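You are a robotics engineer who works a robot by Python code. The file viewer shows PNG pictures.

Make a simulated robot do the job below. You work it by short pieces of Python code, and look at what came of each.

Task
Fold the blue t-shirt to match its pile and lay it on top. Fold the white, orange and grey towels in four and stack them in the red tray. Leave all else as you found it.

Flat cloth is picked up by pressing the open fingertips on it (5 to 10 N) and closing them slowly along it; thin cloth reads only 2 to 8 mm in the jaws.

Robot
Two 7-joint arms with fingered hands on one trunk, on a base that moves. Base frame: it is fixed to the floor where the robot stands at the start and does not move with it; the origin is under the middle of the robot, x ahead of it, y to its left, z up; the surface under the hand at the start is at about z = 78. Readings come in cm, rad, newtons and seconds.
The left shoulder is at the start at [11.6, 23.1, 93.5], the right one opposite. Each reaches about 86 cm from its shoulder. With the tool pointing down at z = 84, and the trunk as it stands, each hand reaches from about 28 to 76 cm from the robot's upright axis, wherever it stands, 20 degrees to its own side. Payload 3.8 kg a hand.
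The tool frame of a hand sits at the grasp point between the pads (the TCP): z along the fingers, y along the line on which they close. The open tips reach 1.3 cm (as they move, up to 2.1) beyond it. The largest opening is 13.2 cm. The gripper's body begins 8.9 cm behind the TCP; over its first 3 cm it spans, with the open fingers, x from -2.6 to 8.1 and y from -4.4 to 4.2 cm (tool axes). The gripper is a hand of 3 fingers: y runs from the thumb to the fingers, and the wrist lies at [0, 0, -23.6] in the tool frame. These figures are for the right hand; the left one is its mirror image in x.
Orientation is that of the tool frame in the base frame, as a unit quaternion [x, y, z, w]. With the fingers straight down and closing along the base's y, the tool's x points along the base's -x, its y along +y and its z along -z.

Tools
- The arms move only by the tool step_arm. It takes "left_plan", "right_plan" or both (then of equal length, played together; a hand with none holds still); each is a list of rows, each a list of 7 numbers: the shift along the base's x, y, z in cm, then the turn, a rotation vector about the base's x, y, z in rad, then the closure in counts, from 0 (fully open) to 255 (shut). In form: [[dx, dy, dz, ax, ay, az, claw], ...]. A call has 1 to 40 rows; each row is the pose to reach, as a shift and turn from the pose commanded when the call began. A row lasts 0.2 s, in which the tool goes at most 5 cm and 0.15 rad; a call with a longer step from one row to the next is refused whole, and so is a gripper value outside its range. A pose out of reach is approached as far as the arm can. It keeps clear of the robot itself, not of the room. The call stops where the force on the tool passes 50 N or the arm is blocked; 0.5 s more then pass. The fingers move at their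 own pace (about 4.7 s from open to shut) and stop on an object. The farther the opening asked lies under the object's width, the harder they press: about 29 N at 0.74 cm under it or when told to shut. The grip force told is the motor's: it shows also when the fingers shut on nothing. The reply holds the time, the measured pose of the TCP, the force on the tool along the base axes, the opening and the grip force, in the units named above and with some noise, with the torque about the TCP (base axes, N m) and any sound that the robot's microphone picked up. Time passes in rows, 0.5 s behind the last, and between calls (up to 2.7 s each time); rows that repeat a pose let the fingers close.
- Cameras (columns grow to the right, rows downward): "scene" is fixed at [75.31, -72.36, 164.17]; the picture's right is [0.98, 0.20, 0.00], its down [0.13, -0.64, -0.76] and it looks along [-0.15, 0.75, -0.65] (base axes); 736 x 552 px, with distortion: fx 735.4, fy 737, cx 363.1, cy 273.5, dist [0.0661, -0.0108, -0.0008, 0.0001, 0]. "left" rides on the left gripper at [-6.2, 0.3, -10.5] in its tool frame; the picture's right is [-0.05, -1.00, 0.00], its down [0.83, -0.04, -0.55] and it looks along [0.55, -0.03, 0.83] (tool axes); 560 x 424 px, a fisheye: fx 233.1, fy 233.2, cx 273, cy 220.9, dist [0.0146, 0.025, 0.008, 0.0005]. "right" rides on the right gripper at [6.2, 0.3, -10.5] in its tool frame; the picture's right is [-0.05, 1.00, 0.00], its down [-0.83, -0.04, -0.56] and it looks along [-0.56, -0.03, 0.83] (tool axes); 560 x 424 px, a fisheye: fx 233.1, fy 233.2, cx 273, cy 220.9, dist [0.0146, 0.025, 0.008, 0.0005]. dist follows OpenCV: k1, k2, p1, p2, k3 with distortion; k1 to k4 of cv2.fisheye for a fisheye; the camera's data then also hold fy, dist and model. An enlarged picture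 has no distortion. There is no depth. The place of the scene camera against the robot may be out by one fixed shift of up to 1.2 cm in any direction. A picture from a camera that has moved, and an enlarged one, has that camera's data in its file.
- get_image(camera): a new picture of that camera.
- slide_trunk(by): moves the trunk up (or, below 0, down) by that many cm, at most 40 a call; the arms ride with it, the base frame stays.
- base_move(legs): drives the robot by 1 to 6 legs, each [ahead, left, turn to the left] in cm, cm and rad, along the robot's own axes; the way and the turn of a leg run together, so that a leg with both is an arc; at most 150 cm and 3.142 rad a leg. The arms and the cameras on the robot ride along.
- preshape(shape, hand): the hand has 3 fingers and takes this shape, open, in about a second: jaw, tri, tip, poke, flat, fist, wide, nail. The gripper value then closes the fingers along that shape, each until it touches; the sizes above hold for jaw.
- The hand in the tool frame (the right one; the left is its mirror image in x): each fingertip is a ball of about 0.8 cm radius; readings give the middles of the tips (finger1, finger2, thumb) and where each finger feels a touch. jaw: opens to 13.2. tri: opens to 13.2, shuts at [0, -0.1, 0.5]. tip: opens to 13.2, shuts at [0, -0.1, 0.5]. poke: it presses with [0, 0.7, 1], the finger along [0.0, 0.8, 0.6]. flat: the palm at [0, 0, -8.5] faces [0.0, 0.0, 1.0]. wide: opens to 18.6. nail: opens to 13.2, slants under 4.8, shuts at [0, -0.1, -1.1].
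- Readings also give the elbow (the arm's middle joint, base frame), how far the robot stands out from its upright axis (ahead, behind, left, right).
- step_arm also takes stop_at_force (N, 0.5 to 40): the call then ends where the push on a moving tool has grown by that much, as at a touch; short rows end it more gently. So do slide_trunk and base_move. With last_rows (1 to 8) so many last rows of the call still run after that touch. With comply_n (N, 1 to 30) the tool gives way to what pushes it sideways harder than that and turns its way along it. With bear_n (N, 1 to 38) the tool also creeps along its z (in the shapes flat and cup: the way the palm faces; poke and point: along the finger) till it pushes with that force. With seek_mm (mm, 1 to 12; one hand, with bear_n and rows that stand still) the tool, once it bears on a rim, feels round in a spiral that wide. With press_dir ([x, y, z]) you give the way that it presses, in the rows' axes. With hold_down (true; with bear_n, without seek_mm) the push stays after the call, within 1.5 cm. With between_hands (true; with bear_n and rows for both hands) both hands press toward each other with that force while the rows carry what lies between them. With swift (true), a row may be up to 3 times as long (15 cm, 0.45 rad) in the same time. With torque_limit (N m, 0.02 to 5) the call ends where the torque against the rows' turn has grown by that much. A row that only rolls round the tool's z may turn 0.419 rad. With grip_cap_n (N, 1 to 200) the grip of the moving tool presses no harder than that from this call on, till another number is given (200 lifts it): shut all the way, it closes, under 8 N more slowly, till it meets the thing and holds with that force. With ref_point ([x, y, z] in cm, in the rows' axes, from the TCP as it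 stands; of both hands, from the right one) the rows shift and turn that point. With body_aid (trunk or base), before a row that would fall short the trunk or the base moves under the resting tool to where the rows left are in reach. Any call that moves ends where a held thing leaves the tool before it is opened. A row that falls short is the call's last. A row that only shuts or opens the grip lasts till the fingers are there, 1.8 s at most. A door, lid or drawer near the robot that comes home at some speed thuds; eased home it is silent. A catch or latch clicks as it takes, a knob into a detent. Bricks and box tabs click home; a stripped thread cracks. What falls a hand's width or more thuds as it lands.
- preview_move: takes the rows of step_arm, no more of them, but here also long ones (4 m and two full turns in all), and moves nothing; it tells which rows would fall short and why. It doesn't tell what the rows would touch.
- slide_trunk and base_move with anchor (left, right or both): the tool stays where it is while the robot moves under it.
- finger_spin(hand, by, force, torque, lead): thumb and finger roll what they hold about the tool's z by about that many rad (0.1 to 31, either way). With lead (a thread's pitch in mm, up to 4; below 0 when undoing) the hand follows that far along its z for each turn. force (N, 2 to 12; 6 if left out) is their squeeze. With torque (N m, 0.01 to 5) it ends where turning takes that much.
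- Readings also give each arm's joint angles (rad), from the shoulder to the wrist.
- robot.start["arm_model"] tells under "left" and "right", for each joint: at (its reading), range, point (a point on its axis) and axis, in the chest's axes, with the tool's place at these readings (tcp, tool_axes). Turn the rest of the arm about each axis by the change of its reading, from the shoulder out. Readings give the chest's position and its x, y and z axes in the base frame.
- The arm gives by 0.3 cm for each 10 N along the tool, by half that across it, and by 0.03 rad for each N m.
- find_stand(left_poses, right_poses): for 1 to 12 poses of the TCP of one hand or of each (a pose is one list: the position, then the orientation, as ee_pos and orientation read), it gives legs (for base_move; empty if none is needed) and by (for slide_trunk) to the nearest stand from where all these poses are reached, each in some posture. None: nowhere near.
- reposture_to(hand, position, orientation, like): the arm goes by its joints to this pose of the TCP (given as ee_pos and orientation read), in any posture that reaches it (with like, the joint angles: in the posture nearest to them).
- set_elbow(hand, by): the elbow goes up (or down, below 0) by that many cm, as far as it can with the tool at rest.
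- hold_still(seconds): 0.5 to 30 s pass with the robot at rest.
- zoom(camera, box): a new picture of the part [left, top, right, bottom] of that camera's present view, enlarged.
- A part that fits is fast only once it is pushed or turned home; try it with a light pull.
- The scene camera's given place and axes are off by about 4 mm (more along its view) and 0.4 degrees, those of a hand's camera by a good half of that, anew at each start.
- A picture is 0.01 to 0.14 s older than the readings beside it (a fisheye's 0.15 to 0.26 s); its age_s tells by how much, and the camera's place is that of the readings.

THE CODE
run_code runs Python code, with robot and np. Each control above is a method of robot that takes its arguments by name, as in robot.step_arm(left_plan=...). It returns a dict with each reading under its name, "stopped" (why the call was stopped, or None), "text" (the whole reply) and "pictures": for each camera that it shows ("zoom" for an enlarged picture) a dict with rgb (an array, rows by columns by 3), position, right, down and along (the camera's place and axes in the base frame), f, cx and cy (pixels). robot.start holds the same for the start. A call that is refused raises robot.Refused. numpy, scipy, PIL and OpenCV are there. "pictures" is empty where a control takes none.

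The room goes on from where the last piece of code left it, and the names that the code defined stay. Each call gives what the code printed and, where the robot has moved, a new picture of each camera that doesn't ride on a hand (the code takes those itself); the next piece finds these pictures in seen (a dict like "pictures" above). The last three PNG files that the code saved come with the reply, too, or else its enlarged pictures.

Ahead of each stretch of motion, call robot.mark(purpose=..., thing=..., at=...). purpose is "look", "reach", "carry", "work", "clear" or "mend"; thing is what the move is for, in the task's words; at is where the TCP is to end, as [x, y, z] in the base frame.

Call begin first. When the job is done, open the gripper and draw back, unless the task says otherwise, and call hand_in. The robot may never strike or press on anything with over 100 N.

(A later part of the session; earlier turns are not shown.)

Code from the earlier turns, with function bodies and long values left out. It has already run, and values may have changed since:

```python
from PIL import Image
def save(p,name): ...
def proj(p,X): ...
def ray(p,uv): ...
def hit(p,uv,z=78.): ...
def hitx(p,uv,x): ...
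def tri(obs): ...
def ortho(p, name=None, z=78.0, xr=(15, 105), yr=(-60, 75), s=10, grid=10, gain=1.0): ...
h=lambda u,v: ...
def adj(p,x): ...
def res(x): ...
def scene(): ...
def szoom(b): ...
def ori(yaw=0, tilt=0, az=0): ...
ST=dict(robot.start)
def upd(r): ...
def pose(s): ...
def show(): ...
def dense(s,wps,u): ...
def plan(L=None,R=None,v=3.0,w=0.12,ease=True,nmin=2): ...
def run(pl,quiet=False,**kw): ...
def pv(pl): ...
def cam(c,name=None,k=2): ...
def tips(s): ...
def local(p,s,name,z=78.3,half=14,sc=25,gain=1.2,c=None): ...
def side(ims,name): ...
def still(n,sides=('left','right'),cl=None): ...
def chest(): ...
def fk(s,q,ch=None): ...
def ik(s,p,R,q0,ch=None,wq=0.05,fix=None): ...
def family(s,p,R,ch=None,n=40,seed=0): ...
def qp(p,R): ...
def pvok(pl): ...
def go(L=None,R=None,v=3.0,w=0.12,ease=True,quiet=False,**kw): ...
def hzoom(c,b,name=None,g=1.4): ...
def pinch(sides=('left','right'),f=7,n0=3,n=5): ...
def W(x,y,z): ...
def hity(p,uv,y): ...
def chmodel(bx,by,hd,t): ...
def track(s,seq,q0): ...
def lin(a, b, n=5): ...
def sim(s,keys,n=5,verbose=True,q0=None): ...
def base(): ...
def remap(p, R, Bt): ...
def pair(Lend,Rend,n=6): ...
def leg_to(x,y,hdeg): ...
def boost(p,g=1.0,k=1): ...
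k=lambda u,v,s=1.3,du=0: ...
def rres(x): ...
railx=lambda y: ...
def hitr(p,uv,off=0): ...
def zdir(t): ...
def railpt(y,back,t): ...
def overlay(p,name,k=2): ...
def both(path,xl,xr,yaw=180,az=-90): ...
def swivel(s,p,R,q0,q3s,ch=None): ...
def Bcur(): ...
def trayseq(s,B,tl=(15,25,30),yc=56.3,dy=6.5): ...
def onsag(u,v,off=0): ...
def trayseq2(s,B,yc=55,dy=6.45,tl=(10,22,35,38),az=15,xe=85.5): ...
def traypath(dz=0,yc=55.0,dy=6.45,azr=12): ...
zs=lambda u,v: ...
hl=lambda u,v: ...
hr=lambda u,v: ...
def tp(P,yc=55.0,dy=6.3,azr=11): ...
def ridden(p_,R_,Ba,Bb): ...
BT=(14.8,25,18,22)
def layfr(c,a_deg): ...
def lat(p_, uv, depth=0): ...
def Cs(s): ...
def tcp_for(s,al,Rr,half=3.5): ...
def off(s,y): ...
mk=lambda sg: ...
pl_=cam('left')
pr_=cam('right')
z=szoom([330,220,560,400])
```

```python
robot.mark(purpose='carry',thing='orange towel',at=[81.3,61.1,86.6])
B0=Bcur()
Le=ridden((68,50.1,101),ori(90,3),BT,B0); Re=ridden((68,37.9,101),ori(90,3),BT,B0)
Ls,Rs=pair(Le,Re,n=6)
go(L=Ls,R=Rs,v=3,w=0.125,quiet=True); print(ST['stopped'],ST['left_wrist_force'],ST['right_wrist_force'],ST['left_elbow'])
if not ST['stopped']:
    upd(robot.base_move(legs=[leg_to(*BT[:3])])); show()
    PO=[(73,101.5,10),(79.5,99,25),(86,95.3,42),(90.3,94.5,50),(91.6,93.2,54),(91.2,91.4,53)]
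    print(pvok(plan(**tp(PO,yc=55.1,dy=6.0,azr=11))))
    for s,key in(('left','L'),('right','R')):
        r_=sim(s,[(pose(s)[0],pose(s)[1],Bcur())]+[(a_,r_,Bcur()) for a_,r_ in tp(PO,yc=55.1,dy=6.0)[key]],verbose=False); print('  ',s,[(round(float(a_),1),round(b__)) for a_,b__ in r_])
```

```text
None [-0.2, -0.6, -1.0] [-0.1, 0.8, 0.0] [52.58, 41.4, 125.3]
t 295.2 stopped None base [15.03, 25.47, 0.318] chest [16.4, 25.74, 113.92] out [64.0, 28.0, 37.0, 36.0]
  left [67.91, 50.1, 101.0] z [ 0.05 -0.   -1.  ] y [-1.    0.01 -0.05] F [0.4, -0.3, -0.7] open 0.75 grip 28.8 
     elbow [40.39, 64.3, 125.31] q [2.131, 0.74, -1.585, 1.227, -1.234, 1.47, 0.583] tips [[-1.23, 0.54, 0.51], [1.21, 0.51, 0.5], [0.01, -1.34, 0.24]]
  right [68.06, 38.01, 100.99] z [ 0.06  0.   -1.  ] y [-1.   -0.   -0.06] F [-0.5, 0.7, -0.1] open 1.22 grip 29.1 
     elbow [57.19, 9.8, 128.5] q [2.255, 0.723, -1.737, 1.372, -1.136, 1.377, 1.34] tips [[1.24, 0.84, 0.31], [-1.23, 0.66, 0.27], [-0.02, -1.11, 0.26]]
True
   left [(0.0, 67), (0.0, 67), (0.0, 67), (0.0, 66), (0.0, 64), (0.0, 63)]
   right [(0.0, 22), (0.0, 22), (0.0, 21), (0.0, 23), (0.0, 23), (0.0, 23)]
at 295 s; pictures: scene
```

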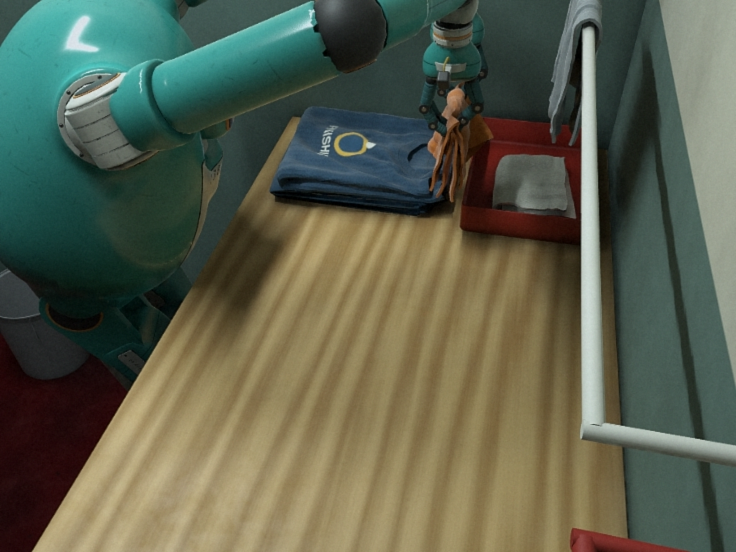

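```python
go(**tp(PO,yc=55.1,dy=6.0,azr=11),v=[3,2.5,2.2,1.8,1.3,1.2],w=0.09)
pl_=cam('left'); pr_=cam('right'); side([boost(pl_,1.2,1.5),boost(pr_,1.2,1.5)],'hands.png')
z=szoom([420,60,640,260]); boost(z,1.4,1.5).save('z.png')
```

```text
t 302.0 stopped None base [15.03, 25.49, 0.318] chest [16.4, 25.74, 113.92] out [86.0, 28.0, 34.0, 31.0]
  left [91.24, 60.9, 91.39] z [ 0.8 -0.  -0.6] y [-0.6  0.  -0.8] F [0.2, -3.5, -1.0] open 0.75 grip 28.6 
     elbow [43.09, 61.89, 111.6] q [1.751, 0.527, -1.527, 0.625, -1.644, 0.44, 0.304] tips [[-1.21, 0.3, 0.41], [1.19, 0.42, 0.31], [-0.02, -1.46, 0.26]]
  right [91.13, 49.25, 91.37] z [ 0.79  0.16 -0.6 ] y [-0.61  0.07 -0.79] F [-0.4, 3.0, -0.2] open 1.14 grip 27.8 
     elbow [54.62, 23.29, 114.6] q [1.981, 0.187, -2.096, 0.59, -1.843, 0.71, 1.604] tips [[1.17, 0.7, 0.19], [-1.23, 0.66, 0.27], [0.01, -1.15, 0.42]]
at 303 s; pictures: scene, hands.png, z.png
```

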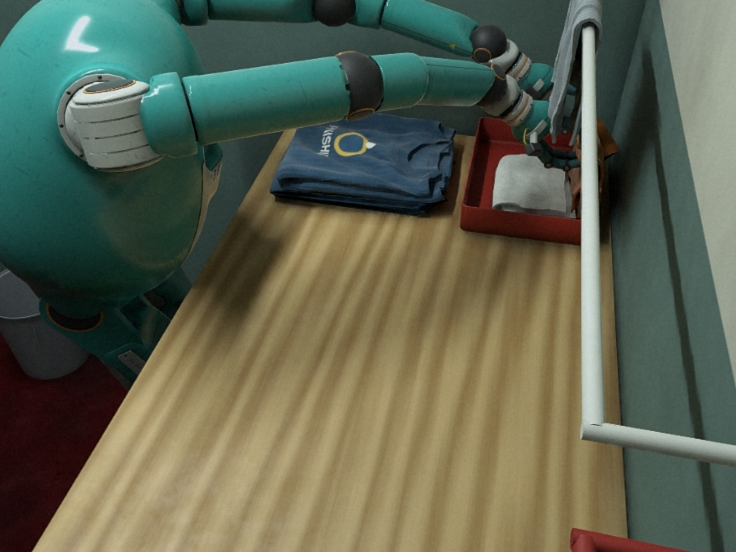

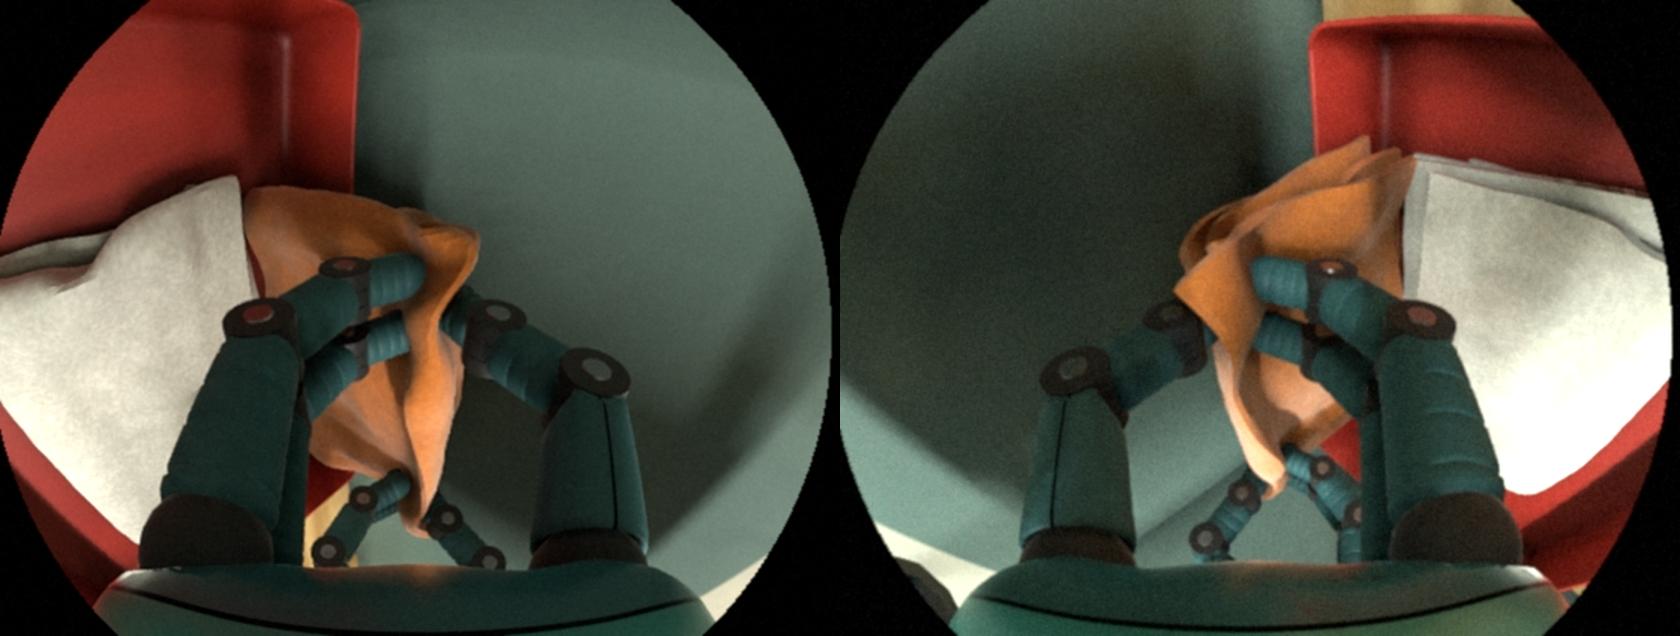

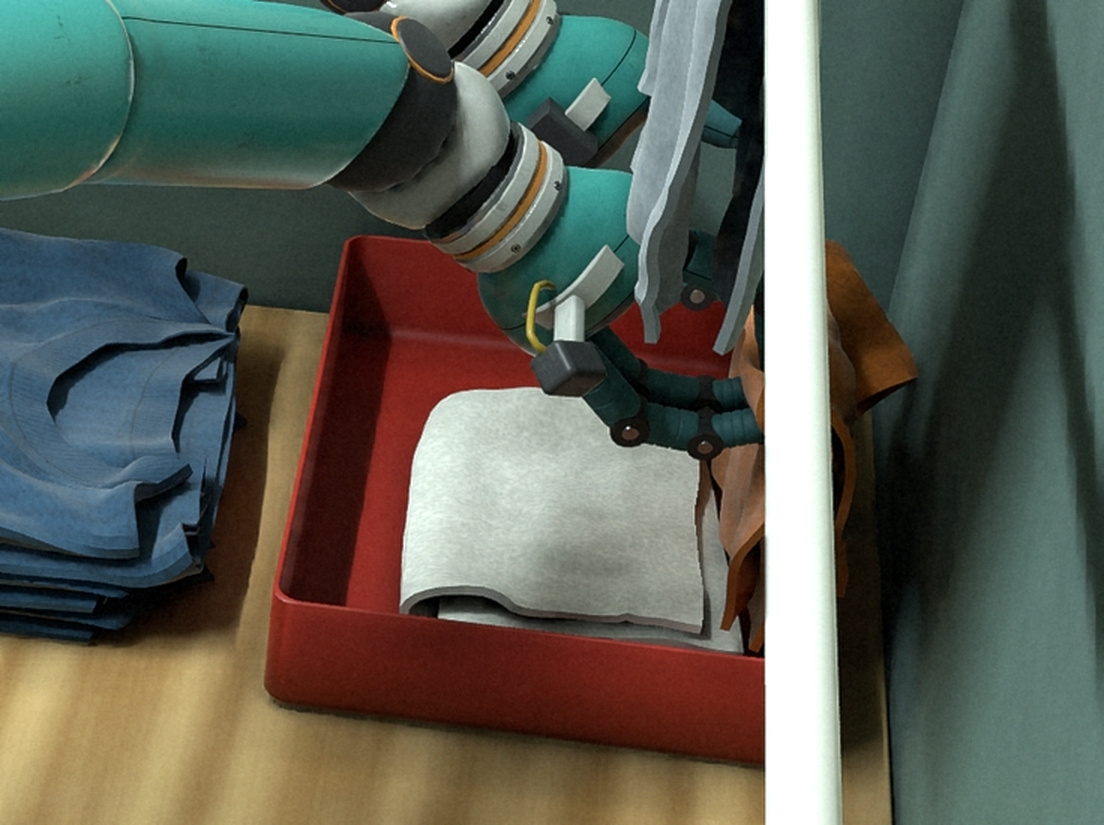

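```python
P2=[(89.2,91.7,50),(86.3,90.2,44),(83.3,88.2,39),(81.0,86.7,35)]
go(**tp(P2,yc=55.1,dy=5.8,azr=7),v=1.3,w=0.08)
pl_=cam('left'); pr_=cam('right'); side([boost(pl_,1.2,1.5),boost(pr_,1.2,1.5)],'hands.png')
z=szoom([420,60,640,260]); boost(z,1.4,1.5).save('z.png')
```

```text
t 305.2 stopped None base [15.03, 25.49, 0.318] chest [16.39, 25.7, 113.99] out [77.0, 28.0, 41.0, 31.0]
  left [81.03, 61.03, 86.69] z [ 0.57  0.   -0.82] y [-0.82 -0.   -0.57] F [0.5, -2.1, -1.4] open 0.74 grip 28.6 
     elbow [39.89, 67.99, 115.1] q [1.798, 0.764, -1.669, 1.093, -1.667, 0.684, 0.548] tips [[-1.22, 0.35, 0.36], [1.27, 0.44, 0.46], [0.01, -1.31, 0.34]]
  right [81.09, 49.14, 86.67] z [ 0.56  0.06 -0.82] y [-0.83  0.02 -0.56] F [-0.4, 2.0, -0.2] open 1.07 grip 28.5 
     elbow [54.7, 22.98, 117.0] q [2.037, 0.222, -2.011, 0.827, -1.611, 0.932, 1.524] tips [[1.17, 0.7, 0.19], [-1.23, 0.66, 0.27], [-0.08, -1.19, 0.24]]
at 305 s; pictures: scene, hands.png, z.png
```

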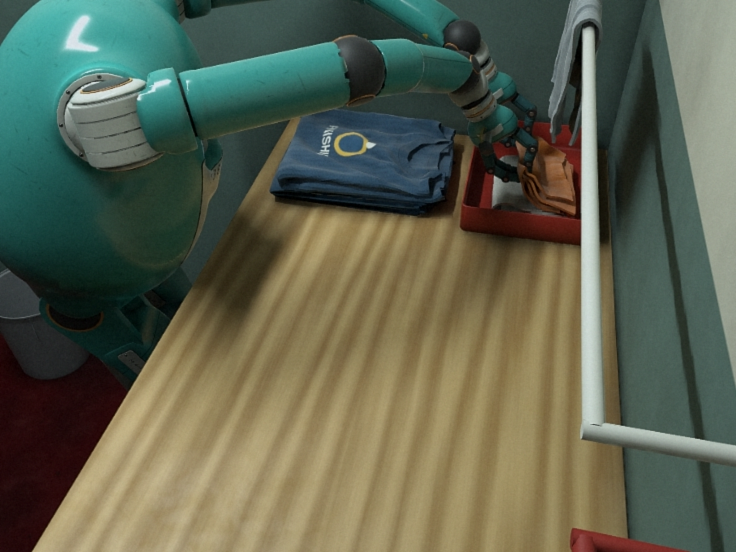

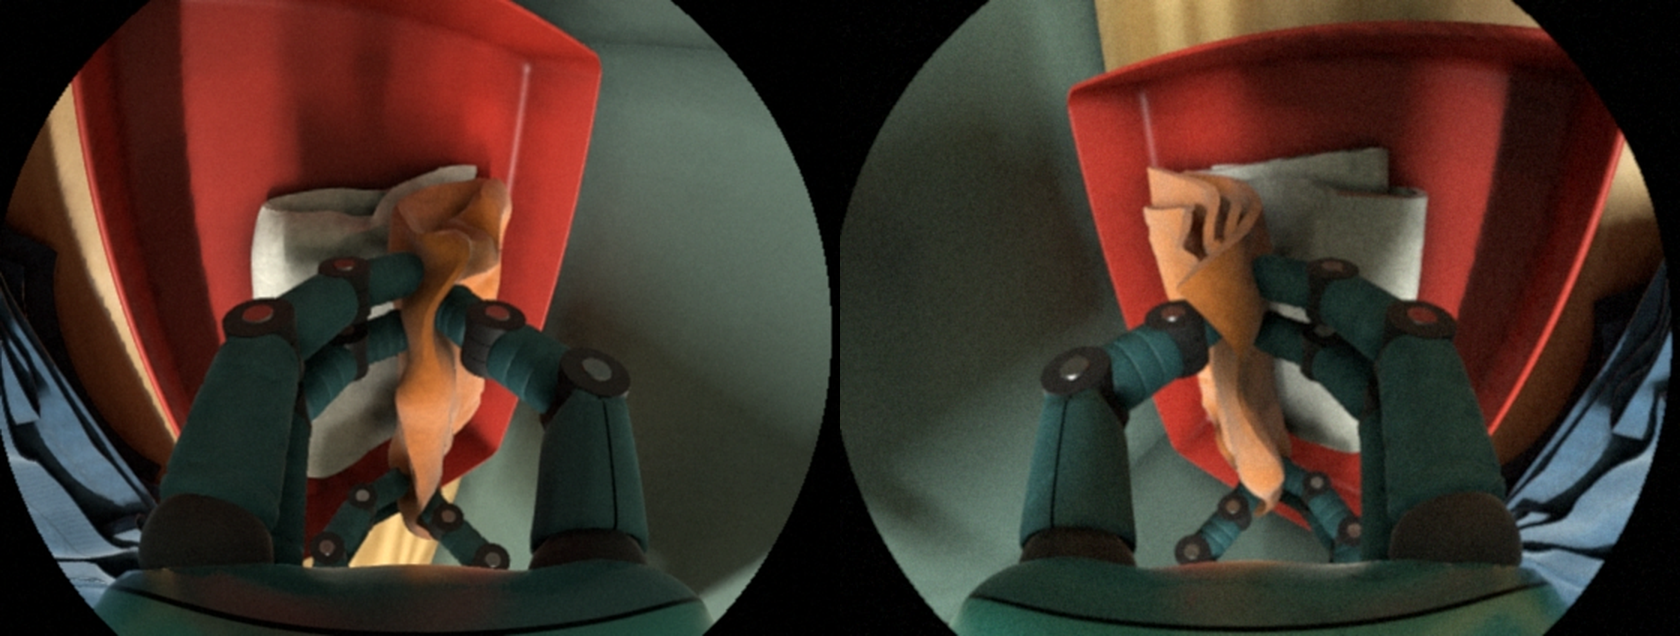

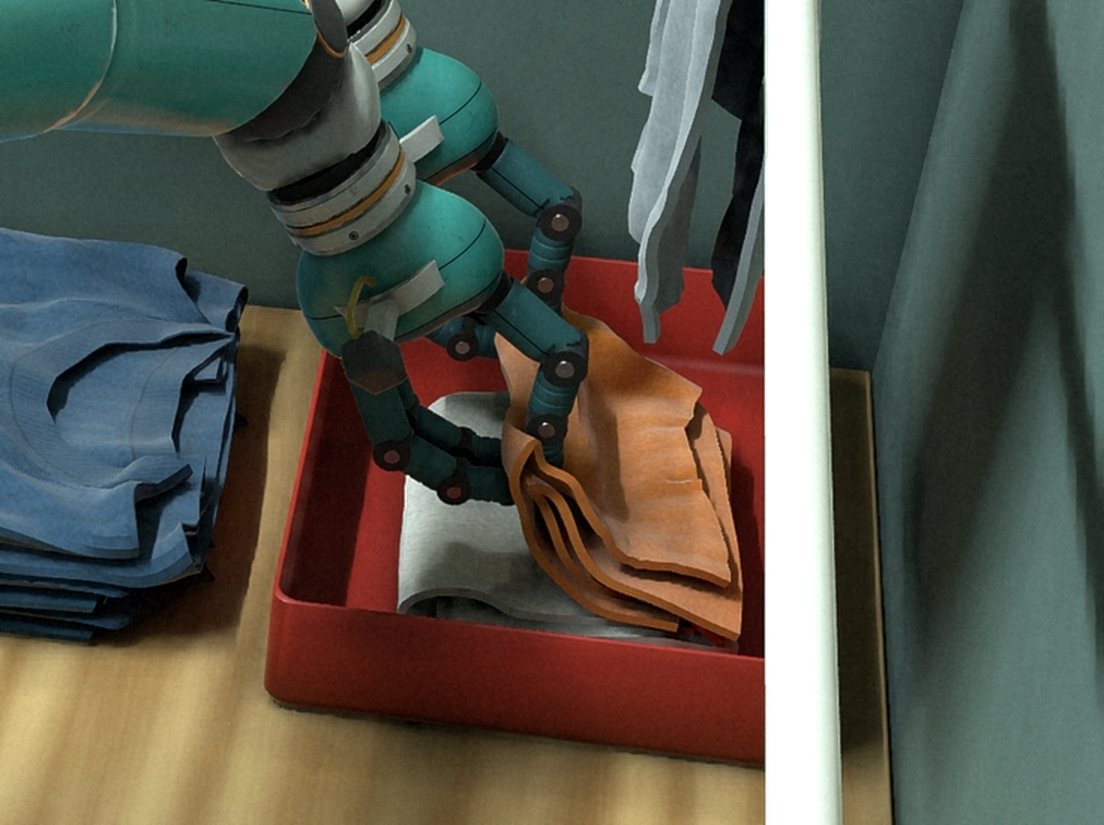

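```python
print('grey front',hity(z,(652/1.5,343/1.5),29.7),'back',hity(z,(722/1.5,352/1.5),29.7))
robot.mark(purpose='clear',thing='orange towel',at=[72,56,100])
A=[(80.3,86.2,33,255,0,6.0),(79.9,86.1,32,205,0,6.1),(79.5,86.4,29,180,0,6.2),(78.0,88.5,26,165,0,6.5),(74.5,94.5,18,150,-1.5,7),(72,100,14,135,-5.5,7.8)]
mk=lambda sg,az:[((x,55.1+yo+sg*dy,zz),ori(90,t,az),c) for x,zz,t,c,yo,dy in A]
print([round(b__) for a_,b__ in sim('left',[(*pose('left'),Bcur())]+[(a_,r_,Bcur()) for a_,r_,c_ in mk(1,0)],verbose=False)])
go(L=mk(1,0),R=mk(-1,7),v=[0.6,0.5,0.5,1.2,2.5,3],w=0.08)
pl_=cam('left'); pr_=cam('right'); side([boost(pl_,1.2,1.5),boost(pr_,1.2,1.5)],'hands.png')
z=szoom([420,60,640,260]); boost(z,1.4,1.5).save('z.png')
side([ortho(pl_,None,z=82.3,xr=(68,98),yr=(38,75),s=20,grid=5,gain=1.2),ortho(pr_,None,z=82.3,xr=(68,98),yr=(38,75),s=20,grid=5,gain=1.2)],'o.png')
```

```text
grey front [ 84.73  29.7  104.83] back [ 87.28  29.7  104.75]
[69, 69, 69, 69, 69, 69]
t 309.3 stopped None base [15.03, 25.49, 0.318] chest [16.4, 25.68, 113.91] out [70.0, 28.0, 41.0, 32.0]
  left [71.96, 57.4, 100.0] z [ 0.24  0.   -0.97] y [-0.97 -0.   -0.24] F [0.2, 0.3, -0.7] open 6.11 grip 0.1 
     elbow [38.3, 67.91, 124.41] q [2.084, 0.86, -1.62, 1.236, -1.335, 1.271, 0.48] tips [[-1.19, 3.87, 0.51], [1.23, 3.92, 0.51], [-0.04, -4.0, 0.4]]
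  right [71.97, 41.72, 100.12] z [ 0.24  0.03 -0.97] y [-0.97 -0.   -0.24] F [-0.3, -0.5, -0.1] open 6.15 grip 0.1 
     elbow [56.71, 13.19, 128.11] q [2.265, 0.618, -1.785, 1.286, -1.283, 1.272, 1.386] tips [[1.17, 3.86, 0.55], [-1.26, 3.92, 0.42], [0.02, -3.97, 0.45]]
at 309 s; pictures: scene, hands.png, z.png, o.png
```

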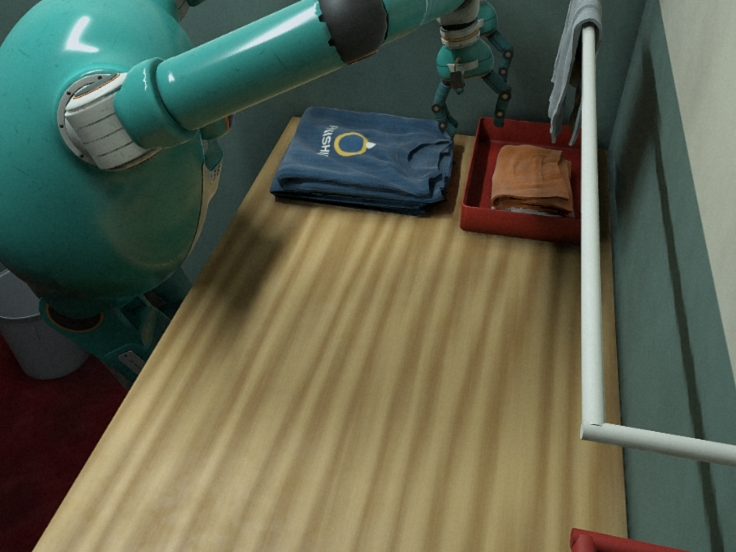

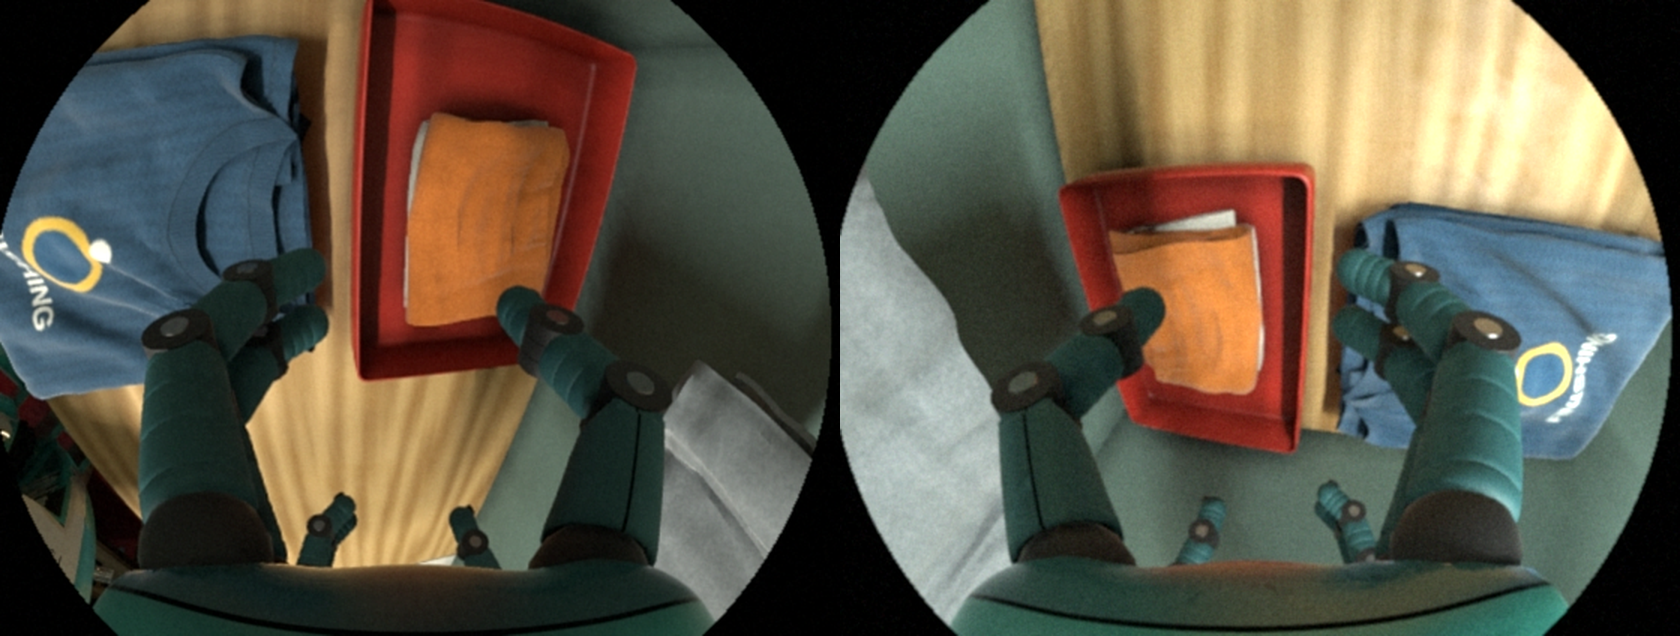

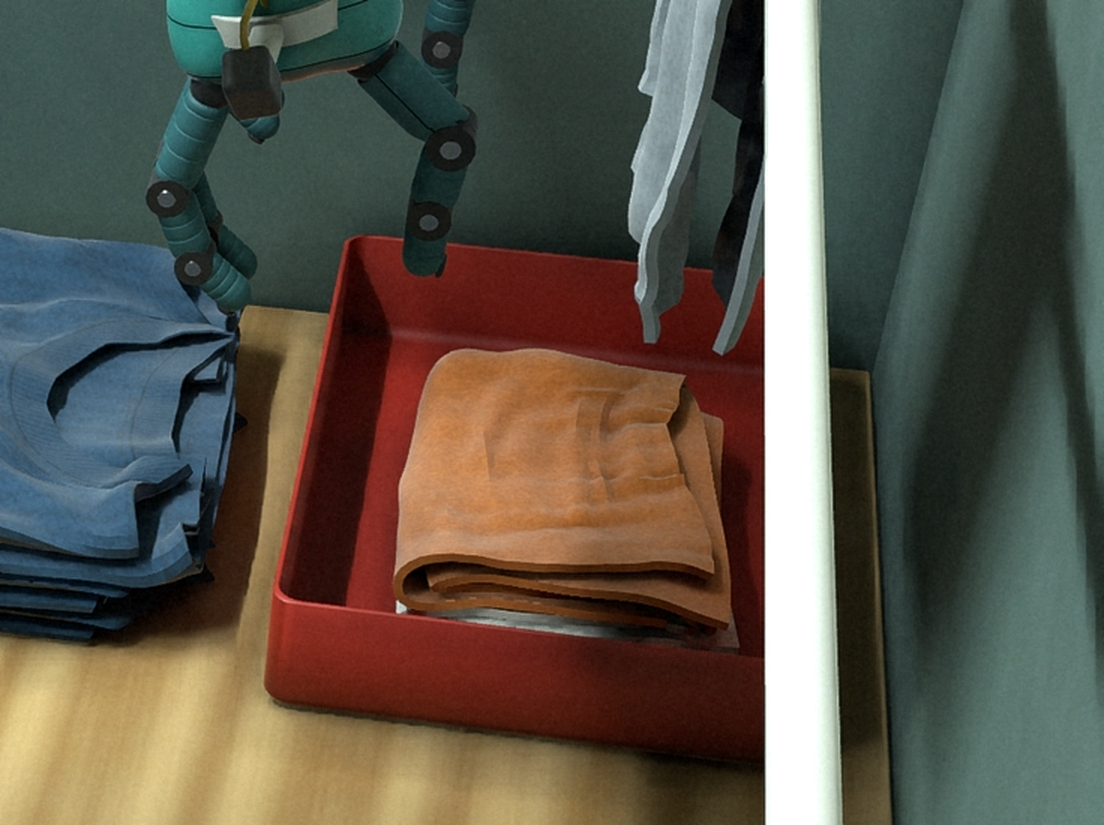

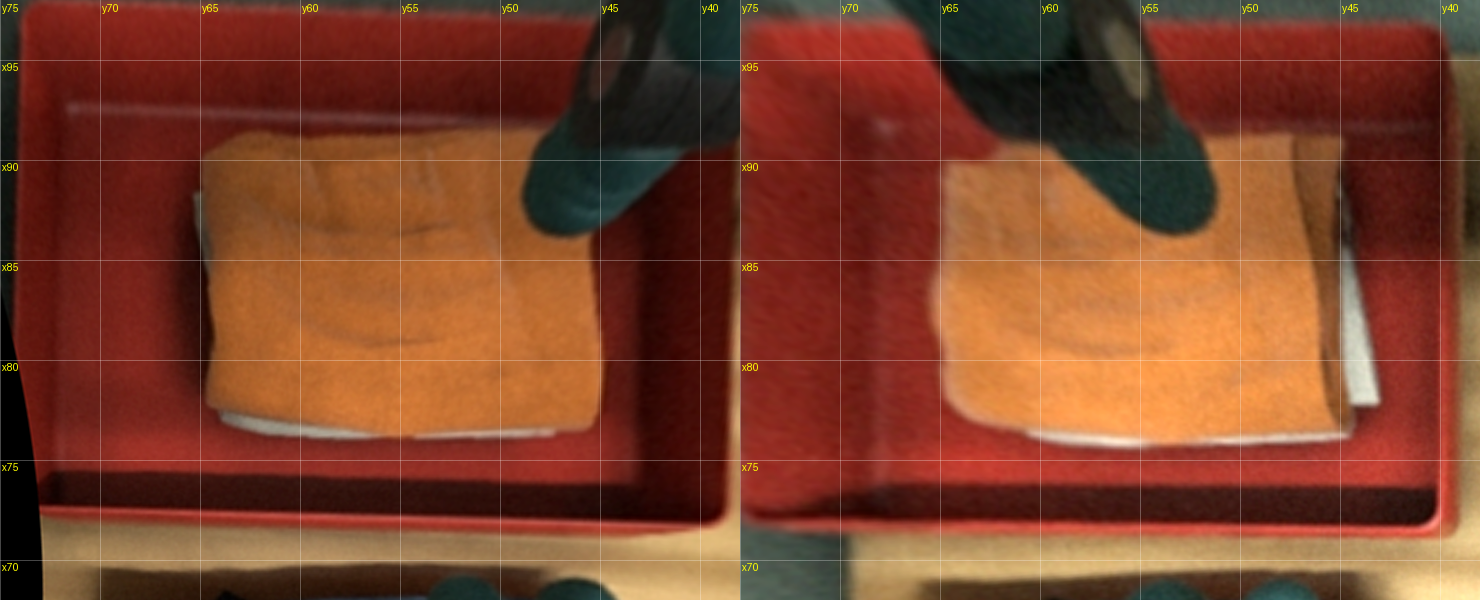

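```python
print('grey left hems',hitx(pl_,hl(698,362),84.3),hitx(pl_,hl(740,373),87.3))
B0=Bcur(); F=layfr((77,14),-25)
for BG in [(14.8,27,8,22),(14.8,29,6,22),(14.8,25.5,9,22)]:
  print(BG)
  for s,y,du in(('left',52.3,-16.7),('right',33,-3.5)):
    sg=1 if s=='left' else -1
    pA,RA=(np.array([77,y,130]),ori(90,37)); pa,Ra=ridden(pA,RA,BG,B0)
    ks=[(*pose(s),B0),((70,y+2,115),ori(90,25),B0),(pa,Ra,B0),(pA,RA,BG),(railpt(y,1.8,36)+[0.7*(sg>0),0,0],ori(90,36),BG),((80.5,y,132),ori(90,36),BG),((73,y-3,136),ori(90,38),BG),((69,y-9,131),ori(87,35),BG),
           (F(-2,sg*9.5,98),ori(65,25,-25),BG),(F(-10,sg*9.5,90),ori(65,28,-25),BG),(F(-18.5,sg*9.5,83),ori(65,30,-25),BG),(F(-21,sg*8,89),ori(100,10,-25),BG),(F(du,0,79.7),ori(155),BG),(F(du,0,97),ori(155),BG)]
    q=np.array(ST[s+'_joint angles']); out=[]
    for i,(a_,b__) in enumerate(zip(ks[:-1],ks[1:])):
        o=track(s,lin(a_,b__,4),q); q=o[-1][0]
        out.append('e%.1f y%.0f j4 %.1f j7 %.1f'%(max(x[1] for x in o),max(x[2][3][1] for x in o),q[3],q[6]))
    print('  ',s,' | '.join(out))
```

```text
grey left hems [ 84.3   56.27 104.08] [ 87.3   55.89 105.2 ]
(14.8, 27, 8, 22)
   left e0.0 y69 j4 1.4 j7 0.6 | e0.0 y69 j4 1.1 j7 0.5 | e0.0 y67 j4 1.1 j7 0.5 | e0.0 y64 j4 0.7 j7 0.3 | e0.0 y60 j4 0.7 j7 0.3 | e0.0 y63 j4 1.1 j7 0.6 | e0.0 y64 j4 1.4 j7 0.8 | e0.0 y62 j4 1.0 j7 0.5 | e0.0 y57 j4 1.6 j7 1.0 | e0.0 y61 j4 1.9 j7 1.4 | e0.0 y61 j4 1.8 j7 1.6 | e0.0 y56 j4 1.2 j7 2.4 | e0.0 y48 j4 1.3 j7 2.4
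   right e0.0 y11 j4 1.6 j7 1.5 | e0.0 y14 j4 0.9 j7 1.0 | e0.0 y13 j4 0.9 j7 1.0 | e0.0 y14 j4 0.6 j7 0.8 | e0.0 y16 j4 0.4 j7 0.7 | e0.0 y13 j4 1.0 j7 1.0 | e0.0 y5 j4 1.5 j7 1.2 | e0.0 y-6 j4 2.0 j7 1.7 | e0.0 y-10 j4 2.3 j7 2.2 | e0.0 y-4 j4 2.4 j7 2.7 | e0.0 y-5 j4 2.3 j7 1.6 | e0.0 y-4 j4 1.4 j7 -0.2 | e0.0 y-5 j4 1.4 j7 -0.2
(14.8, 29, 6, 22)
   left e0.0 y69 j4 1.4 j7 0.6 | e0.0 y69 j4 1.2 j7 0.6 | e0.0 y68 j4 1.2 j7 0.6 | e0.0 y66 j4 0.8 j7 0.4 | e0.0 y62 j4 0.8 j7 0.4 | e0.0 y65 j4 1.1 j7 0.6 | e0.0 y65 j4 1.4 j7 0.9 | e0.0 y63 j4 1.0 j7 0.6 | e0.0 y57 j4 1.5 j7 1.0 | e0.0 y62 j4 1.9 j7 1.4 | e0.0 y61 j4 1.7 j7 1.6 | e0.0 y56 j4 1.2 j7 2.4 | e0.0 y48 j4 1.2 j7 2.4
   right e0.0 y11 j4 1.6 j7 1.5 | e0.0 y14 j4 1.0 j7 1.0 | e0.0 y13 j4 1.0 j7 1.0 | e0.0 y14 j4 0.6 j7 0.8 | e0.0 y16 j4 0.5 j7 0.7 | e0.0 y13 j4 1.0 j7 0.9 | e0.0 y5 j4 1.5 j7 1.2 | e0.0 y-6 j4 2.0 j7 1.7 | e0.0 y-10 j4 2.3 j7 2.1 | e0.0 y-4 j4 2.4 j7 2.6 | e0.0 y-6 j4 2.3 j7 1.6 | e0.0 y-3 j4 1.3 j7 -0.3 | e0.0 y-4 j4 1.4 j7 -0.3
(14.8, 25.5, 9, 22)
   left e0.0 y69 j4 1.4 j7 0.6 | e0.0 y69 j4 1.1 j7 0.5 | e0.0 y67 j4 1.1 j7 0.5 | e0.0 y63 j4 0.6 j7 0.3 | e0.0 y58 j4 0.7 j7 0.3 | e0.0 y62 j4 1.1 j7 0.5 | e0.0 y63 j4 1.4 j7 0.8 | e0.0 y62 j4 1.0 j7 0.5 | e0.0 y56 j4 1.6 j7 1.0 | e0.0 y61 j4 1.9 j7 1.3 | e0.0 y61 j4 1.8 j7 1.6 | e0.0 y56 j4 1.2 j7 2.4 | e0.0 y48 j4 1.3 j7 2.4
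   right e0.0 y11 j4 1.6 j7 1.5 | e0.0 y15 j4 0.9 j7 1.0 | e0.0 y14 j4 0.9 j7 1.0 | e0.0 y14 j4 0.6 j7 0.8 | e0.0 y17 j4 0.3 j7 0.7 | e0.0 y13 j4 1.0 j7 1.0 | e0.0 y4 j4 1.4 j7 1.2 | e0.0 y-7 j4 2.0 j7 1.8 | e0.0 y-10 j4 2.3 j7 2.2 | e0.0 y-3 j4 2.4 j7 2.7 | e0.0 y-5 j4 2.3 j7 1.6 | e0.0 y-4 j4 1.4 j7 -0.2 | e0.0 y-5 j4 1.4 j7 -0.2
at 309 s; pictures: none, as the robot has not moved
```

```python
robot.mark(purpose='reach',thing='grey towel',at=[86,52.5,123.1])
BG=(14.8,27.3,7.5,22); yl,yr=52.4,33.2; TG=36
pl0,Rl0=ridden((76.5,yl-4,131),ori(90,36),BG,B0); pr0,Rr0=ridden((76,yr-3.5,131),ori(90,36),BG,B0)
go(L=[((71,56.5,114),ori(95,23,5),128),(pl0,Rl0,120)],R=[((71.3,40,114),ori(95,23,5),128),(pr0,Rr0,120)],v=3.6,quiet=True)
print(ST['left_elbow'],ST['stopped'])
upd(robot.base_move(legs=[leg_to(*BG[:3])]))
go(L=[(railpt(yl,6,TG)+[0.5,0,0],ori(90,TG))],R=[(railpt(yr,6,TG),ori(90,TG))],v=2.5)
pl_=cam('left'); pr_=cam('right'); overlay(pl_,'l.png'); overlay(pr_,'r.png')
```

```text
[33.11, 64.59, 136.51] None
t 316.0 stopped None base [14.47, 26.97, 0.132] chest [16.22, 27.17, 113.97] out [77.0, 28.0, 36.0, 30.0]
  left [83.29, 52.37, 126.41] z [ 0.59 -0.01 -0.81] y [-0.81  0.   -0.59] F [0.1, 0.0, -0.7] open 6.9 grip 0.1 
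     elbow [43.41, 60.19, 132.99] q [2.379, 0.801, -1.52, 0.761, -1.4, 1.377, 0.361] tips [[-1.24, 4.1, 0.55], [1.21, 4.19, 0.47], [0.03, -4.47, 0.45]]
  right [82.7, 33.1, 126.43] z [ 0.59 -0.   -0.81] y [-0.81  0.   -0.59] F [-0.7, -0.2, 0.1] open 6.83 grip 0.1 
     elbow [48.49, 14.31, 134.4] q [2.517, 0.438, -1.717, 0.585, -1.358, 1.454, 0.782] tips [[1.17, 4.21, 0.59], [-1.25, 4.21, 0.59], [0.08, -4.31, 0.37]]
at 316 s; pictures: scene, l.png, r.png
```

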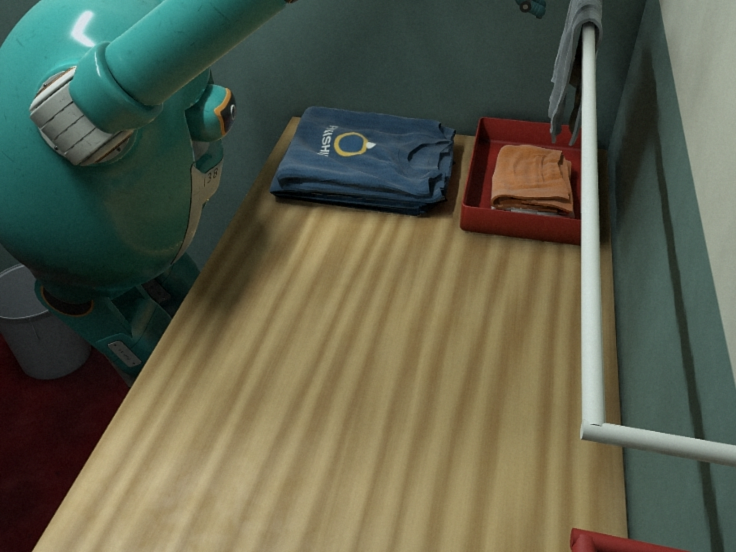

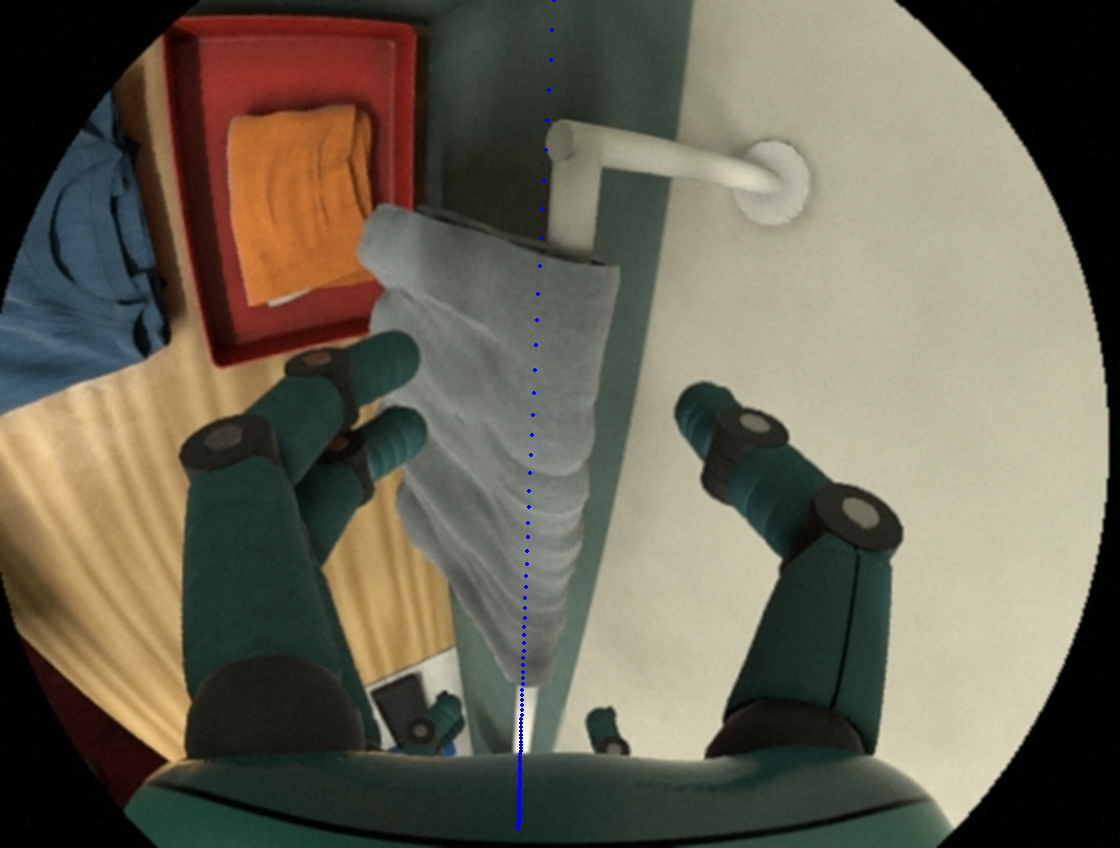

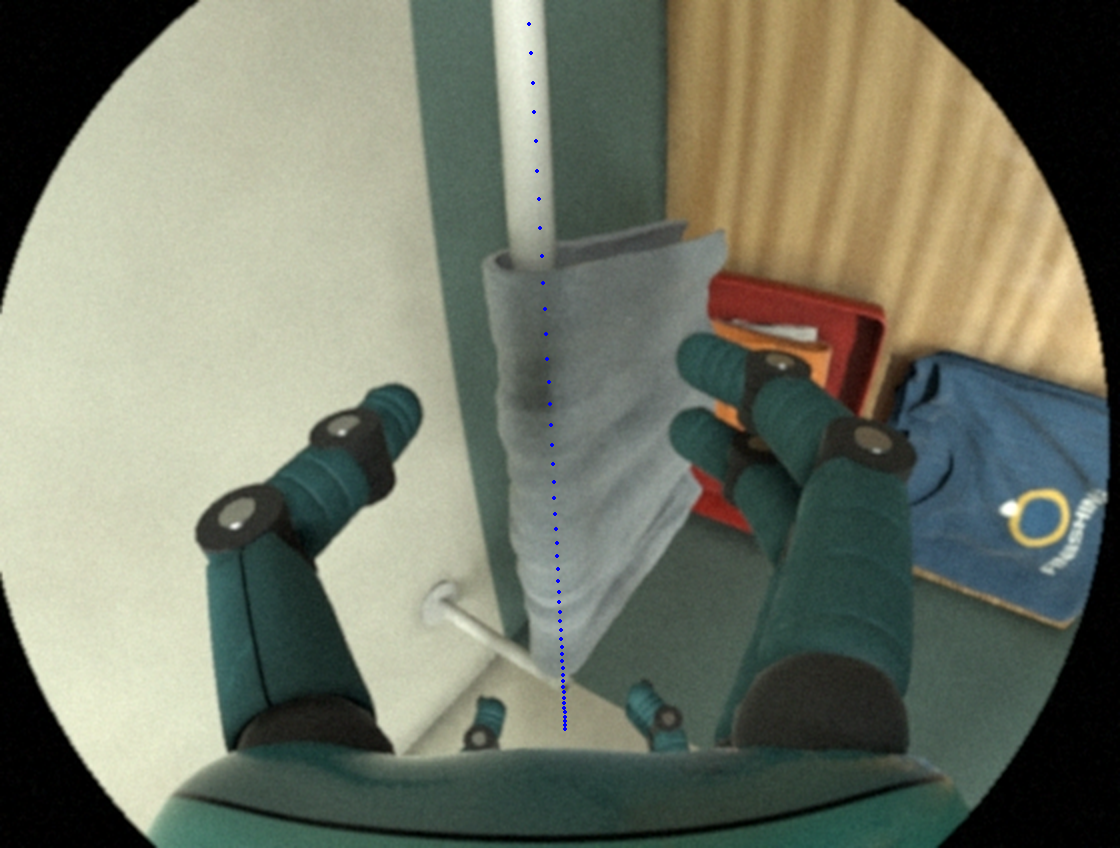

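```python
nrm=np.array([np.cos(np.radians(TG)),0,np.sin(np.radians(TG))]); zt=zdir(TG)
print('L rail',[lat(pl_,u) for u in[(551,180),(600,180),(548,235),(595,235)]],'edge',lat(pl_,(572,262),-1.6))
print('R rail',[lat(pr_,u) for u in[(493,10),(545,10),(510,245),(556,245)]],'edge',lat(pr_,(533,271),-1.6))
OFF={'left':np.array([1.12,0,0]),'right':np.array([0.28,0,0])}; YS={'left':52.3,'right':33.3}
go(L=[(Cs('left')-4.2*zt,None,135),(Cs('left')-1.8*zt,None,150)],R=[(Cs('right')-4.2*zt,None,135),(Cs('right')-1.8*zt,None,150)],v=[1.3,0.9],quiet=True,stop_at_force=8)
print(ST['stopped'],ST['left_ee_pos'],ST['right_ee_pos'])
if not ST['stopped']: run(still(2,cl=[255,255]),grip_cap_n=9)
pl_=cam('left'); pr_=cam('right'); side([boost(pl_,1.0,1.5),boost(pr_,1.0,1.5)],'hands.png')
```

```text
L rail [(0.23, 58.02), (1.82, 58.13), (0.23, 56.14), (1.81, 56.24)] edge (1.0, 55.57)
R rail [(1.12, 21.44), (-0.52, 21.57), (1.09, 29.54), (-0.51, 29.63)] edge (0.28, 30.18)
None [86.44, 52.29, 123.06] [85.56, 33.4, 123.0]
t 321.4 stopped None base [14.46, 26.97, 0.132] chest [15.98, 27.18, 113.99] out [77.0, 28.0, 34.0, 30.0]
  left [86.09, 52.26, 123.51] z [ 0.59 -0.01 -0.81] y [-0.81  0.   -0.59] F [-2.6, 0.1, 5.0] open 0.85 grip 9.3 
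     elbow [45.3, 57.89, 131.0] q [2.318, 0.703, -1.517, 0.6, -1.401, 1.325, 0.283] tips [[-1.16, 1.43, 0.66], [1.21, 1.43, 0.5], [-0.01, -1.15, 0.34]]
  right [85.17, 33.46, 123.38] z [ 0.59 -0.   -0.81] y [-0.81 -0.   -0.59] F [-5.2, -0.1, 4.6] open 0.75 grip 8.0 
     elbow [49.4, 16.5, 131.6] q [2.442, 0.358, -1.719, 0.433, -1.368, 1.408, 0.709] tips [[1.21, 1.01, 0.53], [-1.21, 1.04, 0.47], [-0.02, -0.93, 0.18]]
at 321 s; pictures: scene, hands.png
```

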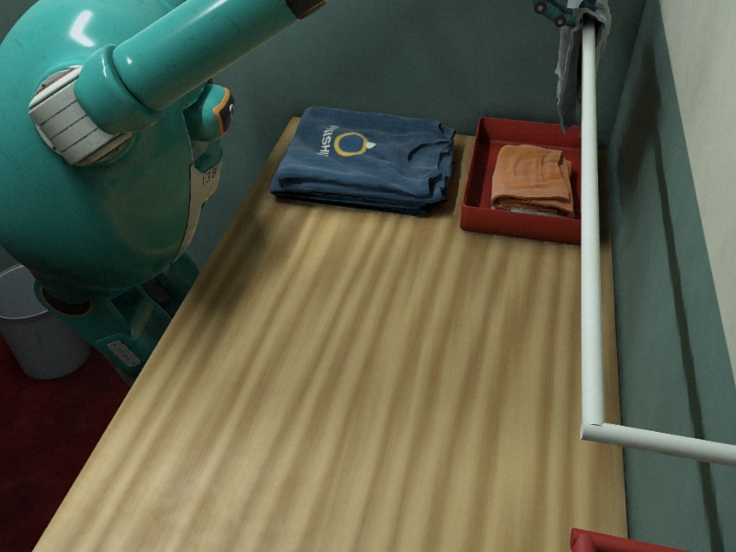

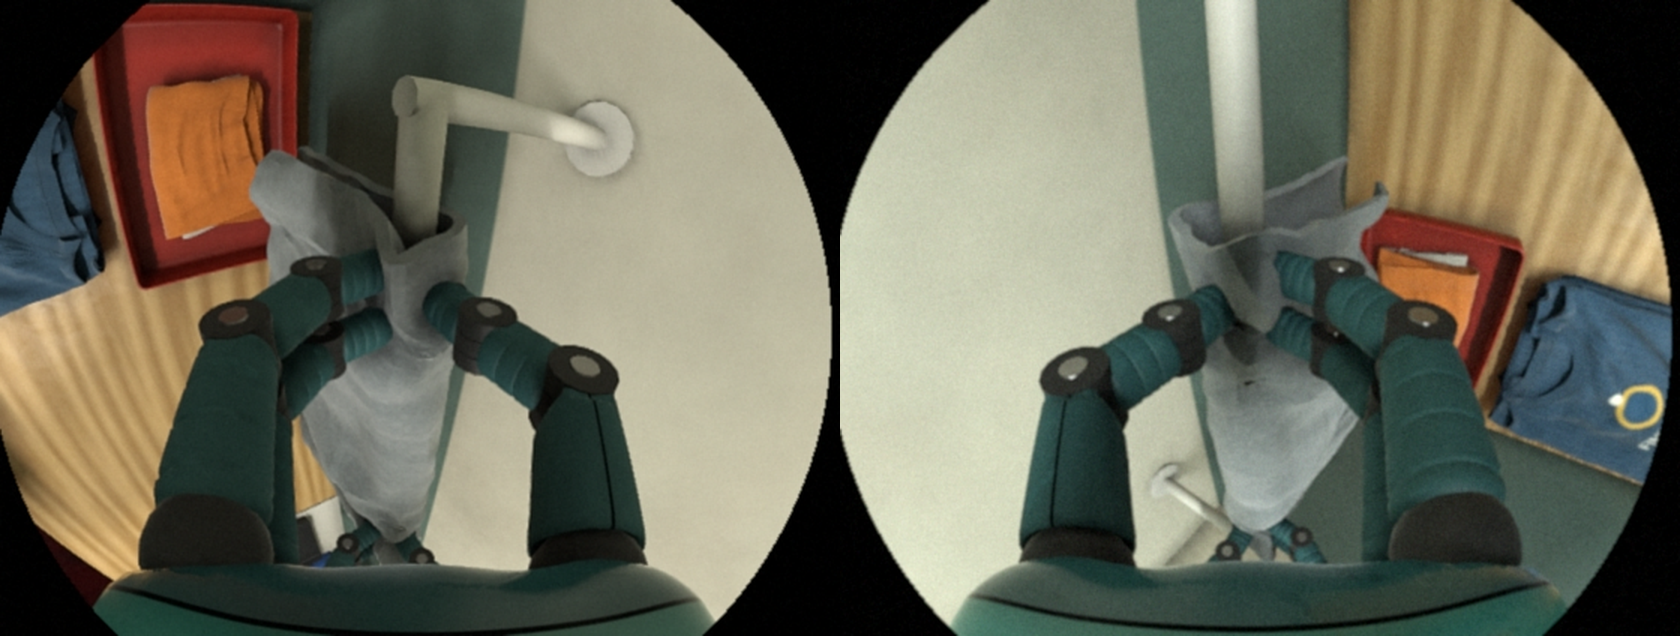

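```python
robot.mark(purpose='carry',thing='grey towel',at=[68,29,83])
def off(s):
    p0=pose(s)[0]; y=p0[1]; e=0.8 if s=='left' else 0
    return [(p0-2.5*zt,),((80.5+e,y,132),ori(90,36)),((73+e,y-2.5,136),ori(90,38)),((68.8+e,y-8,131),ori(89,36))]
Lp,Rp=off('left'),off('right')
F=layfr((80.3,13),-25); HW=9.45
Lp+=[((74.5,33.3,118),ori(77,32,-13)),(F(-3,HW,106),ori(65,28,-25))]; Rp+=[((70.2,14.9,118),ori(77,32,-13)),(F(-3,-HW,106),ori(65,28,-25))]
print([round(float(np.linalg.norm(np.array(a_[0])-np.array(b__[0]))),2) for a_,b__ in zip(Lp,Rp)])
go(L=Lp,R=Rp,v=[0.9,2,2.2,2.4,3,3],grip_cap_n=200)
z=szoom([350,130,650,400]); boost(z,1.2,1.5).save('z.png')
pl_=cam('left'); pr_=cam('right'); side([boost(pl_,1.0,1.5),boost(pr_,1.0,1.5)],'hands.png')
```

```text
[18.82, 18.82, 18.82, 18.82, 18.9, 18.9]
t 327.5 stopped None base [14.47, 26.97, 0.132] chest [16.21, 27.2, 113.95] out [70.0, 28.0, 31.0, 52.0]
  left [81.87, 22.88, 105.59] z [ 0.42 -0.19 -0.89] y [-0.8   0.38 -0.46] F [0.2, -0.2, -1.2] open 0.72 grip 29.0 
     elbow [48.49, 45.89, 123.7] q [2.187, 0.278, -1.487, 0.716, -1.4, 1.178, 0.356] tips [[-1.18, 1.11, 0.53], [1.2, 1.11, 0.48], [-0.01, -0.74, 0.24]]
  right [73.99, 5.59, 105.67] z [ 0.43 -0.2  -0.88] y [-0.8   0.38 -0.47] F [-0.3, 0.1, -0.1] open 0.44 grip 29.2 
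     elbow [45.99, -13.41, 130.8] q [2.356, 1.316, -1.878, 1.854, -1.62, 1.347, 1.553] tips [[1.21, 0.7, 0.38], [-1.22, 0.71, 0.56], [-0.01, -0.75, 0.06]]
at 328 s; pictures: scene, z.png, hands.png
```

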